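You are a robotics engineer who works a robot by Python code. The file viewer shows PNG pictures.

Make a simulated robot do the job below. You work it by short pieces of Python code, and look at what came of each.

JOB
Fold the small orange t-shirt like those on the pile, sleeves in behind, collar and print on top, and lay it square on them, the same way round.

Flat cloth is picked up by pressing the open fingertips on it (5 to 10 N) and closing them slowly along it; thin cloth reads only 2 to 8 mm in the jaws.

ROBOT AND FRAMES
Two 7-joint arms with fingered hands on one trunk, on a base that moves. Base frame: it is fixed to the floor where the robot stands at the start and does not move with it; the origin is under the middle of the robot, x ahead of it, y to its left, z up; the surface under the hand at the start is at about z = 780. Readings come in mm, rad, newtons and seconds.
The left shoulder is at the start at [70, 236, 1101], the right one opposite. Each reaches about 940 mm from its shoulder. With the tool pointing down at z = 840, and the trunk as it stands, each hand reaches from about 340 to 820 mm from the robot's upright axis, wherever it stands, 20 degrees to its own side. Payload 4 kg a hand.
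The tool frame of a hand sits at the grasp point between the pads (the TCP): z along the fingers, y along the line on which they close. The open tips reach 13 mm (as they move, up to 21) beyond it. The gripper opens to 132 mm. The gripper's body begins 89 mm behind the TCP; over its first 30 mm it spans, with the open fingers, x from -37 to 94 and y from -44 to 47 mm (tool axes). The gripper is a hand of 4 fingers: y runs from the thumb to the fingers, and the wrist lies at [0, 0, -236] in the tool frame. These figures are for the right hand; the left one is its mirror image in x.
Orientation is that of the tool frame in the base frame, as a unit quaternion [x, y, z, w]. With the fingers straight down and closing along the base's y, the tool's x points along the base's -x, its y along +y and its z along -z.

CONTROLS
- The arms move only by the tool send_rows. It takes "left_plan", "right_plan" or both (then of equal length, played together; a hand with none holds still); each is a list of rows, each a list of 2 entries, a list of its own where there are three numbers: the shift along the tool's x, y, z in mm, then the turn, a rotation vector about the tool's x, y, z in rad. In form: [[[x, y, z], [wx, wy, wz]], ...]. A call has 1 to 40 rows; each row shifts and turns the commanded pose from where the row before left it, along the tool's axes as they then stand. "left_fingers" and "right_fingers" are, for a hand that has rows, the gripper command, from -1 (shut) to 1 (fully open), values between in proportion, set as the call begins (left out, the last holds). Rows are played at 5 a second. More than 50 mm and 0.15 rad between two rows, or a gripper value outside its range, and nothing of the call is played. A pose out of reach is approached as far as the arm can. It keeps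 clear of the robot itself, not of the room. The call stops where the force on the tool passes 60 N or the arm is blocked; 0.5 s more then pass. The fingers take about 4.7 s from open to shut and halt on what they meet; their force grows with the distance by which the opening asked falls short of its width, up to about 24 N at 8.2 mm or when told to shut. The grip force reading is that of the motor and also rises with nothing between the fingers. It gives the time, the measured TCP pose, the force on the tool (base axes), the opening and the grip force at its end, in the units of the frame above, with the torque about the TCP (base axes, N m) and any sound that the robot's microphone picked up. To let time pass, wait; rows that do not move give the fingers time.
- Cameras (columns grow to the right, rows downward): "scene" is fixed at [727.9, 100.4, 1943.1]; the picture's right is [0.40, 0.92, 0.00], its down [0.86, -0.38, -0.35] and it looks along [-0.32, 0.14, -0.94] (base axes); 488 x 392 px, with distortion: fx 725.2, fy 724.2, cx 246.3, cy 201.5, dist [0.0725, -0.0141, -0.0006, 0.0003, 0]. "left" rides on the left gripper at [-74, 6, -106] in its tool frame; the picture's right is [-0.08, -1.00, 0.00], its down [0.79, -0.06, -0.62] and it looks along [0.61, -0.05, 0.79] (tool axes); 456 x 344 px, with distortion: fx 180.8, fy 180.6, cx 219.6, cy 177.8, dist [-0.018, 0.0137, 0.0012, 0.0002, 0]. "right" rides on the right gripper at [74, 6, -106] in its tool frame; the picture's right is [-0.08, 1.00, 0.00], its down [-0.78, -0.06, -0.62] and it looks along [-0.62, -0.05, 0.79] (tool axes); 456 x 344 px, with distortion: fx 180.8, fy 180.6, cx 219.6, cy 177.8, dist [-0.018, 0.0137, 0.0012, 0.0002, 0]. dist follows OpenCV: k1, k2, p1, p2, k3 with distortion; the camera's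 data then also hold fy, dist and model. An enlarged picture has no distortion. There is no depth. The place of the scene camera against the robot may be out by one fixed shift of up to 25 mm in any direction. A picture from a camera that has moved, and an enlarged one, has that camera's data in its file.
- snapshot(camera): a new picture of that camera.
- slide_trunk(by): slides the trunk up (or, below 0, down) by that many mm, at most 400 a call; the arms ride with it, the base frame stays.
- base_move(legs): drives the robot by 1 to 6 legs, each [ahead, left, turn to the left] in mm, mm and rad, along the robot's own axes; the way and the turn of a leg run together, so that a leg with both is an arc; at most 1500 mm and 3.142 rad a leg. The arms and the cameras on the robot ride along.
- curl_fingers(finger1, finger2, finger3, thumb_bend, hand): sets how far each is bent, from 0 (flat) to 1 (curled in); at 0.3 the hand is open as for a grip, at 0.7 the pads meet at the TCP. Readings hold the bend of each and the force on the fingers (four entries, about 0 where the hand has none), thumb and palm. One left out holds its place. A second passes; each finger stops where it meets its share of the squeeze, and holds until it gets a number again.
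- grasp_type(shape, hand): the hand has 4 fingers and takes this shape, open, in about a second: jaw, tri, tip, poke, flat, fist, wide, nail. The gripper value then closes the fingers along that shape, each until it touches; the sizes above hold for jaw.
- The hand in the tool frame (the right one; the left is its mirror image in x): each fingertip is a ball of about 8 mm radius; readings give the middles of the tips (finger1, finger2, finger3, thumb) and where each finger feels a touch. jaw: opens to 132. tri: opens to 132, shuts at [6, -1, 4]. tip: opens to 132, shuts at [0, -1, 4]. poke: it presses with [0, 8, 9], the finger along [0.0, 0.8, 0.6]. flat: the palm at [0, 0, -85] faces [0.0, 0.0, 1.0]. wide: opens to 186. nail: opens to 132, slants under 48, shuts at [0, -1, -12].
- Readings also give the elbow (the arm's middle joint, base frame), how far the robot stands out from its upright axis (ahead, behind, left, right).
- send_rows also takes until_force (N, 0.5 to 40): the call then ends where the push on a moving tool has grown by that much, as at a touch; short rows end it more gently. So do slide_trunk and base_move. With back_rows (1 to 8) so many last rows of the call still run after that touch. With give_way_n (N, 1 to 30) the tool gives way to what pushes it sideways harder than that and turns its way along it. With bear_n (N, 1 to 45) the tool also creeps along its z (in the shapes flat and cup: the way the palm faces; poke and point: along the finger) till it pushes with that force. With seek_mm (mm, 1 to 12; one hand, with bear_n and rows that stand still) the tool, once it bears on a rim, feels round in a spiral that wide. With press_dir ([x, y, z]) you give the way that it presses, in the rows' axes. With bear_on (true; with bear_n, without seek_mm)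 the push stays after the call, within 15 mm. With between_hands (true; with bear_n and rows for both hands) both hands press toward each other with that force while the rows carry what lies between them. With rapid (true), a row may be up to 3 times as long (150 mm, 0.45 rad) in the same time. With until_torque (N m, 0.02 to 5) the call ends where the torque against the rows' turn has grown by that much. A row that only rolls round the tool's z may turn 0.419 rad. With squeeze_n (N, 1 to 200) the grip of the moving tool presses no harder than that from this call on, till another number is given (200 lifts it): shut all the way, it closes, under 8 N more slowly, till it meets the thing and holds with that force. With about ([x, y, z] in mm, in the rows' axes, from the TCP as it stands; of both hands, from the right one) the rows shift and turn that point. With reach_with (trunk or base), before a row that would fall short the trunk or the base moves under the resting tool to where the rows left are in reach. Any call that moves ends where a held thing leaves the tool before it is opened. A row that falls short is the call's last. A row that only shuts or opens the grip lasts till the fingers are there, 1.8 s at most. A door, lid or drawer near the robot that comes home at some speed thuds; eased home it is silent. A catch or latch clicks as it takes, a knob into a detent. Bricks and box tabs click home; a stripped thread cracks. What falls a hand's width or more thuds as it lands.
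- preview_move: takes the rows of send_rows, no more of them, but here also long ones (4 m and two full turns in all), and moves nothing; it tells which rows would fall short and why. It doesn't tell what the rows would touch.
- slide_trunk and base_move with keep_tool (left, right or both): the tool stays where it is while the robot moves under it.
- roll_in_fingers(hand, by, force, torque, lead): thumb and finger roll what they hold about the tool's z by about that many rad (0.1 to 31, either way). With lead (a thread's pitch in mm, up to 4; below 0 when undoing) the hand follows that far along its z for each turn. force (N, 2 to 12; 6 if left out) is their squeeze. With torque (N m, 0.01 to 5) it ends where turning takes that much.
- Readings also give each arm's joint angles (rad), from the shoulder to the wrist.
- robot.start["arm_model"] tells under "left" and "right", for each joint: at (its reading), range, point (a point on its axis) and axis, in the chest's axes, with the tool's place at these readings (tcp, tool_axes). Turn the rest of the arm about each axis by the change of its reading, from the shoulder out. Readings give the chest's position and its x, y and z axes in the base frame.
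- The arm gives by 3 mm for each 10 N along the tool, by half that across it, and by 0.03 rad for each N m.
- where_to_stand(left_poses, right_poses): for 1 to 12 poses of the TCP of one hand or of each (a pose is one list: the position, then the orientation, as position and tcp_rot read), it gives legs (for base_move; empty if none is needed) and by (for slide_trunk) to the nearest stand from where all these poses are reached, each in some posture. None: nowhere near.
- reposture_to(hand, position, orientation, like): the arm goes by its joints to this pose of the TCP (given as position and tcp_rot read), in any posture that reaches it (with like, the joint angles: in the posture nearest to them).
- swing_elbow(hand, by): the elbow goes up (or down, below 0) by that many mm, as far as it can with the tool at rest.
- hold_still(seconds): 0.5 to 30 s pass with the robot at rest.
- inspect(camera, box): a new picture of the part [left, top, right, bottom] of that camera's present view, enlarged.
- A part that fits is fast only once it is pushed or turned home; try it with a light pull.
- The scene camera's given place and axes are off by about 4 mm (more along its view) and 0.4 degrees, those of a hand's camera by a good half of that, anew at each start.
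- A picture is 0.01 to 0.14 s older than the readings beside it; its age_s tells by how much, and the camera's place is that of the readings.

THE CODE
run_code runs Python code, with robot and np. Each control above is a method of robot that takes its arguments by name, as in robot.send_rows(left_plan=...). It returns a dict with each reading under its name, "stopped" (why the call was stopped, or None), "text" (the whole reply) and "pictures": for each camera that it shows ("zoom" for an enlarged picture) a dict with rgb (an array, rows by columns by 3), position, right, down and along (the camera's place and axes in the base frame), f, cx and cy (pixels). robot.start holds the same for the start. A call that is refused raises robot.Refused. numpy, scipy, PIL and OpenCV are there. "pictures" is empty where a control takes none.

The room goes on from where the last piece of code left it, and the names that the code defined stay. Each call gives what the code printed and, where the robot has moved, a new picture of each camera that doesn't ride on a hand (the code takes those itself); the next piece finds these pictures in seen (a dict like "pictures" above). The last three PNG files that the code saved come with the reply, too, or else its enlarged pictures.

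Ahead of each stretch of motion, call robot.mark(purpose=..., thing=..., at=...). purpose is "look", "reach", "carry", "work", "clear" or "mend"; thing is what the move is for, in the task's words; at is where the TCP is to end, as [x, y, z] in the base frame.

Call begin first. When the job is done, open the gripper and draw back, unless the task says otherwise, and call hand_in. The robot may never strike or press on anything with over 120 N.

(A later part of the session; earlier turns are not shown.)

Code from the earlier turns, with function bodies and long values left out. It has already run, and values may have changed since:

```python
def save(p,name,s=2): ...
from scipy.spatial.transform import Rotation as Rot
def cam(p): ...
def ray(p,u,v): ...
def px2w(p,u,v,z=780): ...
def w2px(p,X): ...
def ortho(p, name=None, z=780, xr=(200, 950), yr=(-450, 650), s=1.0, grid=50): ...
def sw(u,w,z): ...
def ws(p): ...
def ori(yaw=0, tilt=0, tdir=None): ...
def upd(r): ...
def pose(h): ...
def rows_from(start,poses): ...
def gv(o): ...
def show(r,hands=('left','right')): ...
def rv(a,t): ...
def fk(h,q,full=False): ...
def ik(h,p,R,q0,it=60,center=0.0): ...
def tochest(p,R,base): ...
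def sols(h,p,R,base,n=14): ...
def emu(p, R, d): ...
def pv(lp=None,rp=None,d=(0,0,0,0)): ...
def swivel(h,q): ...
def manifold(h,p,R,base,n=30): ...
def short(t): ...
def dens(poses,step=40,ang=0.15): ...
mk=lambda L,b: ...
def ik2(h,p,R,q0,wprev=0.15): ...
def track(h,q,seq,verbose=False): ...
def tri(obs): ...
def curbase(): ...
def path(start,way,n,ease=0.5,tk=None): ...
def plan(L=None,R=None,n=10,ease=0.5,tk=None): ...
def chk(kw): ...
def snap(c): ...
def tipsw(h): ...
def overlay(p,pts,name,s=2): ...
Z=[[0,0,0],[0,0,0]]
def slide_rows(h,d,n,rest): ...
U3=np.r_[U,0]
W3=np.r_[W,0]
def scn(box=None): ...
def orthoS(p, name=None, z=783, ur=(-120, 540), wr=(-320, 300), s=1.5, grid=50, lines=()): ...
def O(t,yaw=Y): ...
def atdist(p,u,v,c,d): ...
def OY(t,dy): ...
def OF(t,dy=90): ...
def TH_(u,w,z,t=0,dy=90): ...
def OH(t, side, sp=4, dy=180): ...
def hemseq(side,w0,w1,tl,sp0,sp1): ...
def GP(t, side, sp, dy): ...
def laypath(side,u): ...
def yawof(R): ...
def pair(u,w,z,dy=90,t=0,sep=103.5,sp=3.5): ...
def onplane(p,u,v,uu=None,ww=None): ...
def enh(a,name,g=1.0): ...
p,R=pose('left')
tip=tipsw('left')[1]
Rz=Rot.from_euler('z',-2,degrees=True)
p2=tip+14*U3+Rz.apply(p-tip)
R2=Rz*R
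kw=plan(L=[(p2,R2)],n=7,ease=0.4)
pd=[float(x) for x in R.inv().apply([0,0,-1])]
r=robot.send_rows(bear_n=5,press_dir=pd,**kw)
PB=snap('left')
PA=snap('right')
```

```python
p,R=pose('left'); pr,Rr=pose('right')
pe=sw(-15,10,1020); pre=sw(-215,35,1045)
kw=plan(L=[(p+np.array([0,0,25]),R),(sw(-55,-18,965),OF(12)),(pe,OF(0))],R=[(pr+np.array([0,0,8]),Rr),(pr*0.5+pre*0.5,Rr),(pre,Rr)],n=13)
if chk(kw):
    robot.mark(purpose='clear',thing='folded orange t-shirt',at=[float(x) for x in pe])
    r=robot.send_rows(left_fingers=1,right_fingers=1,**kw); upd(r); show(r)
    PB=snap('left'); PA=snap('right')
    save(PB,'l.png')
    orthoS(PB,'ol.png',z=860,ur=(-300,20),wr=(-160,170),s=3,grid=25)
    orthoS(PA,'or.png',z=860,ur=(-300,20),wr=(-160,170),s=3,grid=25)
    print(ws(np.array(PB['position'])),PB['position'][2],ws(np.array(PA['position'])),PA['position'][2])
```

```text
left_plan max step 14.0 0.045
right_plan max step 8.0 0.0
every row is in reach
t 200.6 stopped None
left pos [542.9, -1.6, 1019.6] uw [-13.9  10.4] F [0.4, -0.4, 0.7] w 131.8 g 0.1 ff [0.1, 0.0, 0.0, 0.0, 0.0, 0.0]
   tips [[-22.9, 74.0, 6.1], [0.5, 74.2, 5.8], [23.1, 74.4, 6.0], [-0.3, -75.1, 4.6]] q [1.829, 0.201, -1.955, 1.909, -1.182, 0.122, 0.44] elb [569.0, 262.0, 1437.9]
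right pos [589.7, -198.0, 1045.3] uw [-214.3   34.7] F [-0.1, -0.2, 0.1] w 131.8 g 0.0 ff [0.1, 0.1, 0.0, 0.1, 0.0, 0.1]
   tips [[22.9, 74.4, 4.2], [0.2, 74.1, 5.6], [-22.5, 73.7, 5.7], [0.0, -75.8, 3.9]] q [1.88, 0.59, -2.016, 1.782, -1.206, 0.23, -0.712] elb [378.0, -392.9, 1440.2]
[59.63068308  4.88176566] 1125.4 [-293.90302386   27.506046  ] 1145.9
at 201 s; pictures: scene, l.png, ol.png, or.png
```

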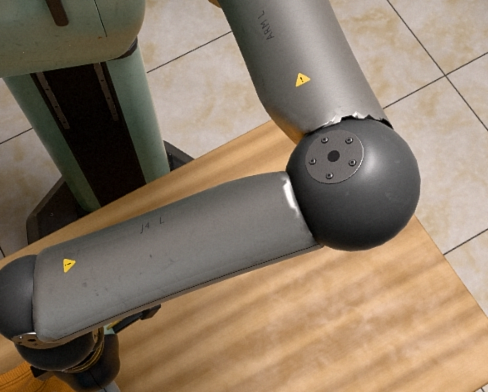

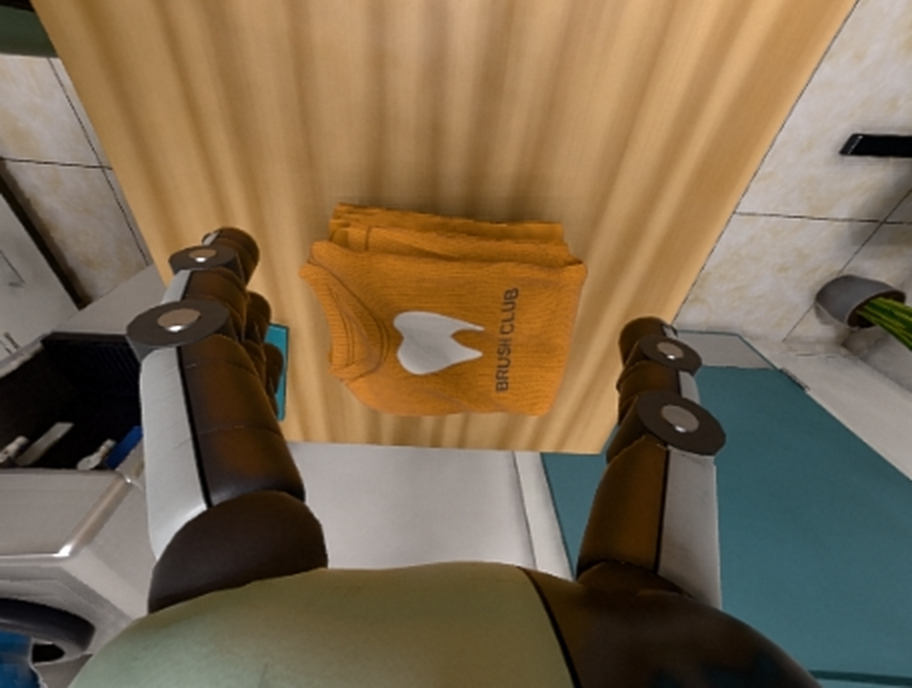

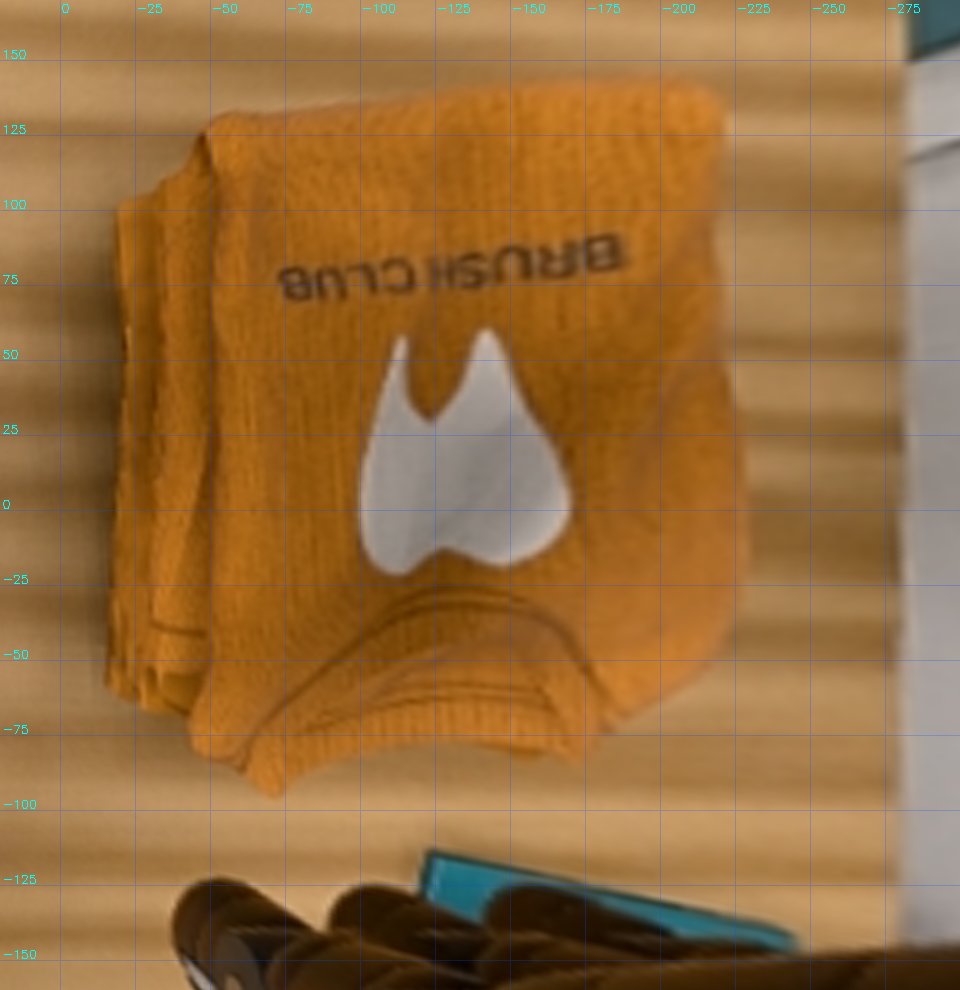

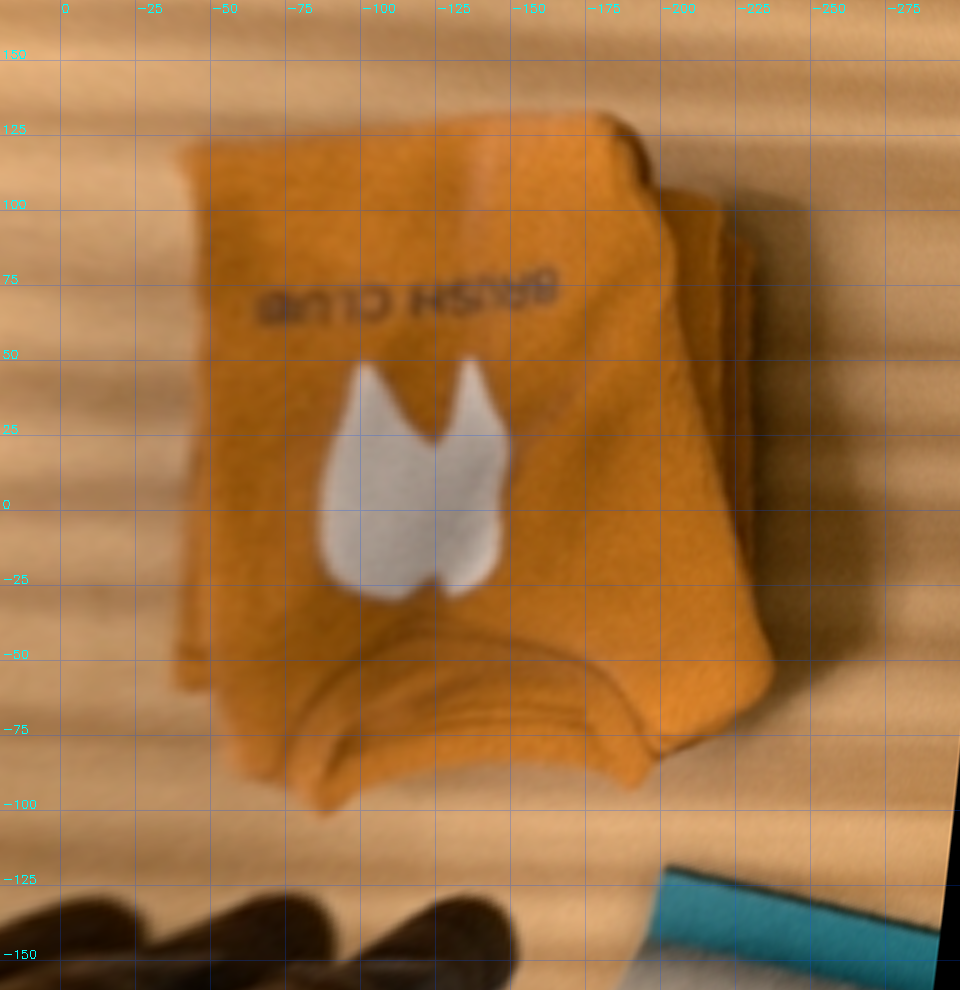

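```python
save(PA,'r.png')
ZL=robot.inspect(camera='left',box=[140,90,305,215])['pictures']['zoom']
pts=np.array([sw(-40,125,870),sw(-230,125,870),sw(-40,-105,845),sw(-240,-100,845),sw(-230,110,790),sw(-230,-90,790)])
u,v=w2px(PA,pts); print(u,v)
bx=[int(max(0,u.min()-12)),int(max(0,v.min()-12)),int(u.max()+12),int(v.max()+12)]
ZR=robot.inspect(camera='right',box=bx)['pictures']['zoom']
save(ZL,'zl.png'); save(ZR,'zr.png')
cl=np.append(ws(np.array(PB['position'])),PB['position'][2]); cr=np.append(ws(np.array(PA['position'])),PA['position'][2])
def t2(a,b):
    best=None
    for z in np.arange(780,920,0.5):
        A=cl[:2]+(np.array(a)-cl[:2])*(cl[2]-z)/(cl[2]-860); B=cr[:2]+(np.array(b)-cr[:2])*(cr[2]-z)/(cr[2]-860)
        e=abs(A[0]-B[0])
        if best is None or e<best[0]: best=(e,((A+B)/2).round(0),z)
    return best[1:]
for n,a,b in [('collar L',(-71,-96),(-88,-102)),('collar R',(-174,-84),(-191,-93)),('shoulder L',(-46,-81),(-63,-89)),('shoulder R',(-217,-50),(-237,-58)),('fold L',(-50,130),(-38,121)),('fold R',(-220,138),(-182,132)),('B1',(-186,86),(-163,74)),('B2',(-75,75),(-67,67)),('sign',(-122,-114),(-201,-119))]:
    print(n,t2(a,b))
```

```text
[183.75401511 154.08054484 291.44640137 311.92720323 174.76794524 291.59459965] [183.8707607   87.03117163 168.34228983  58.5342771   73.10885247  60.77557033]
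collar L (array([ -78., -105.]), np.float64(846.0))
collar R (array([-186.,  -94.]), np.float64(846.5))
shoulder L (array([-52., -90.]), np.float64(846.0))
shoulder R (array([-234.,  -58.]), np.float64(844.0))
fold L (array([-46., 122.]), np.float64(869.0))
fold R (array([-192.,  124.]), np.float64(886.5))
B1 (array([-171.,   76.]), np.float64(876.5))
B2 (array([-72.,  70.]), np.float64(866.0))
sign (array([-176., -154.]), np.float64(781.5))
at 201 s; pictures: r.png, zl.png, zr.png
```

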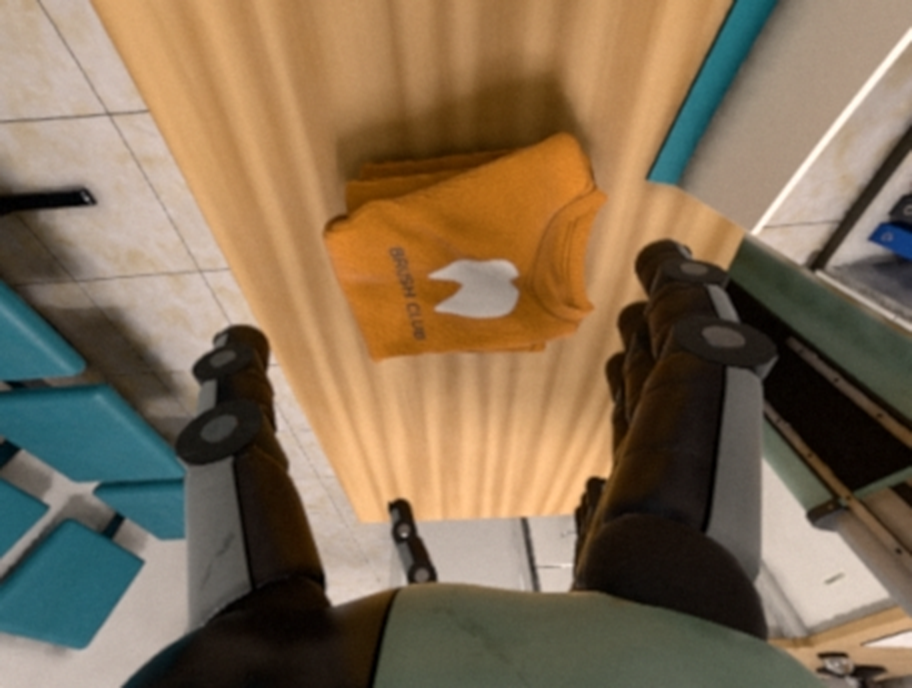

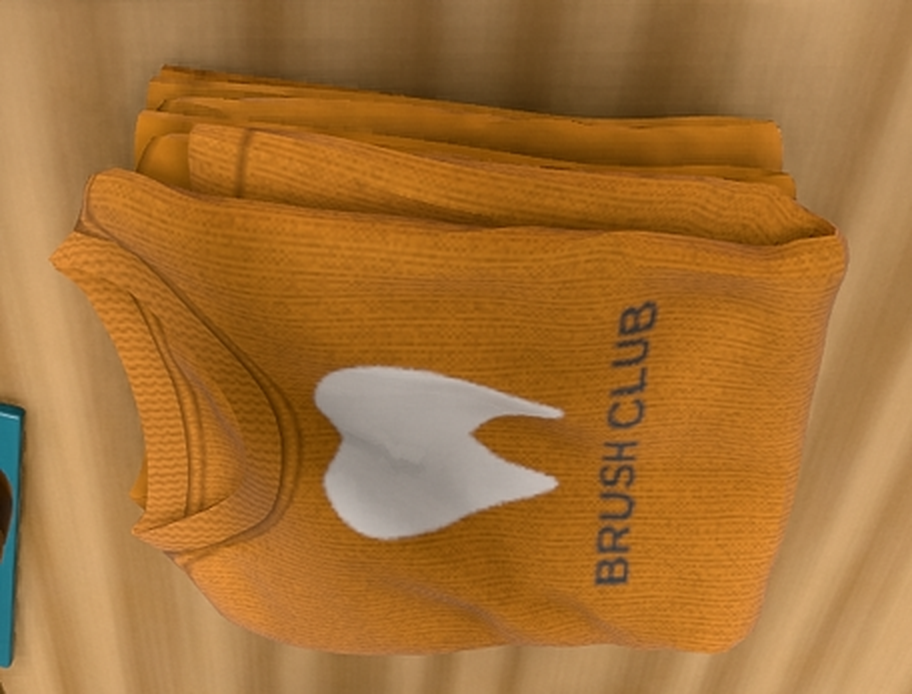

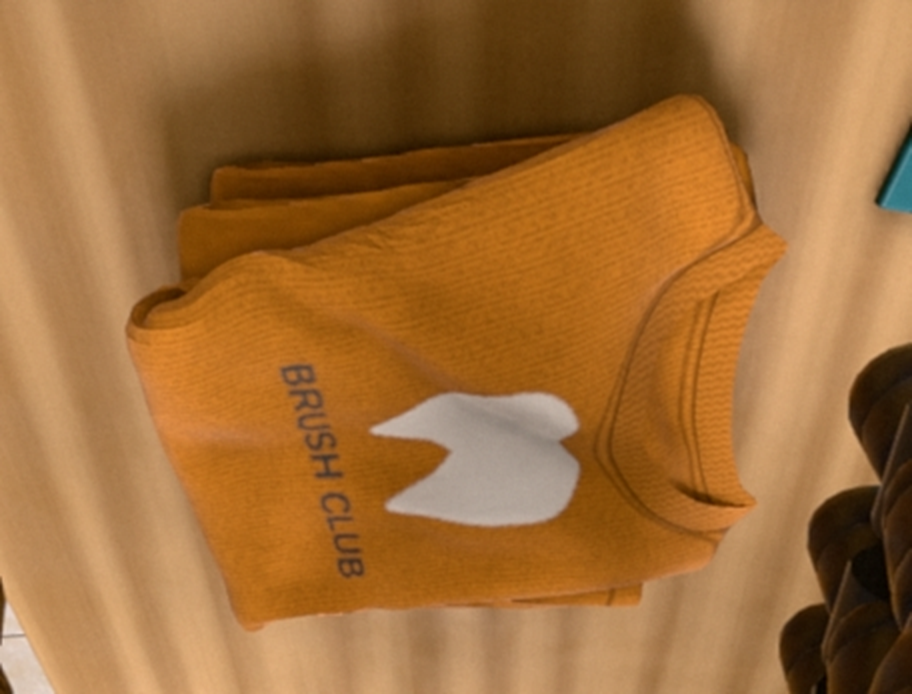

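Request:
hand_in()

```text
Handed in.
```

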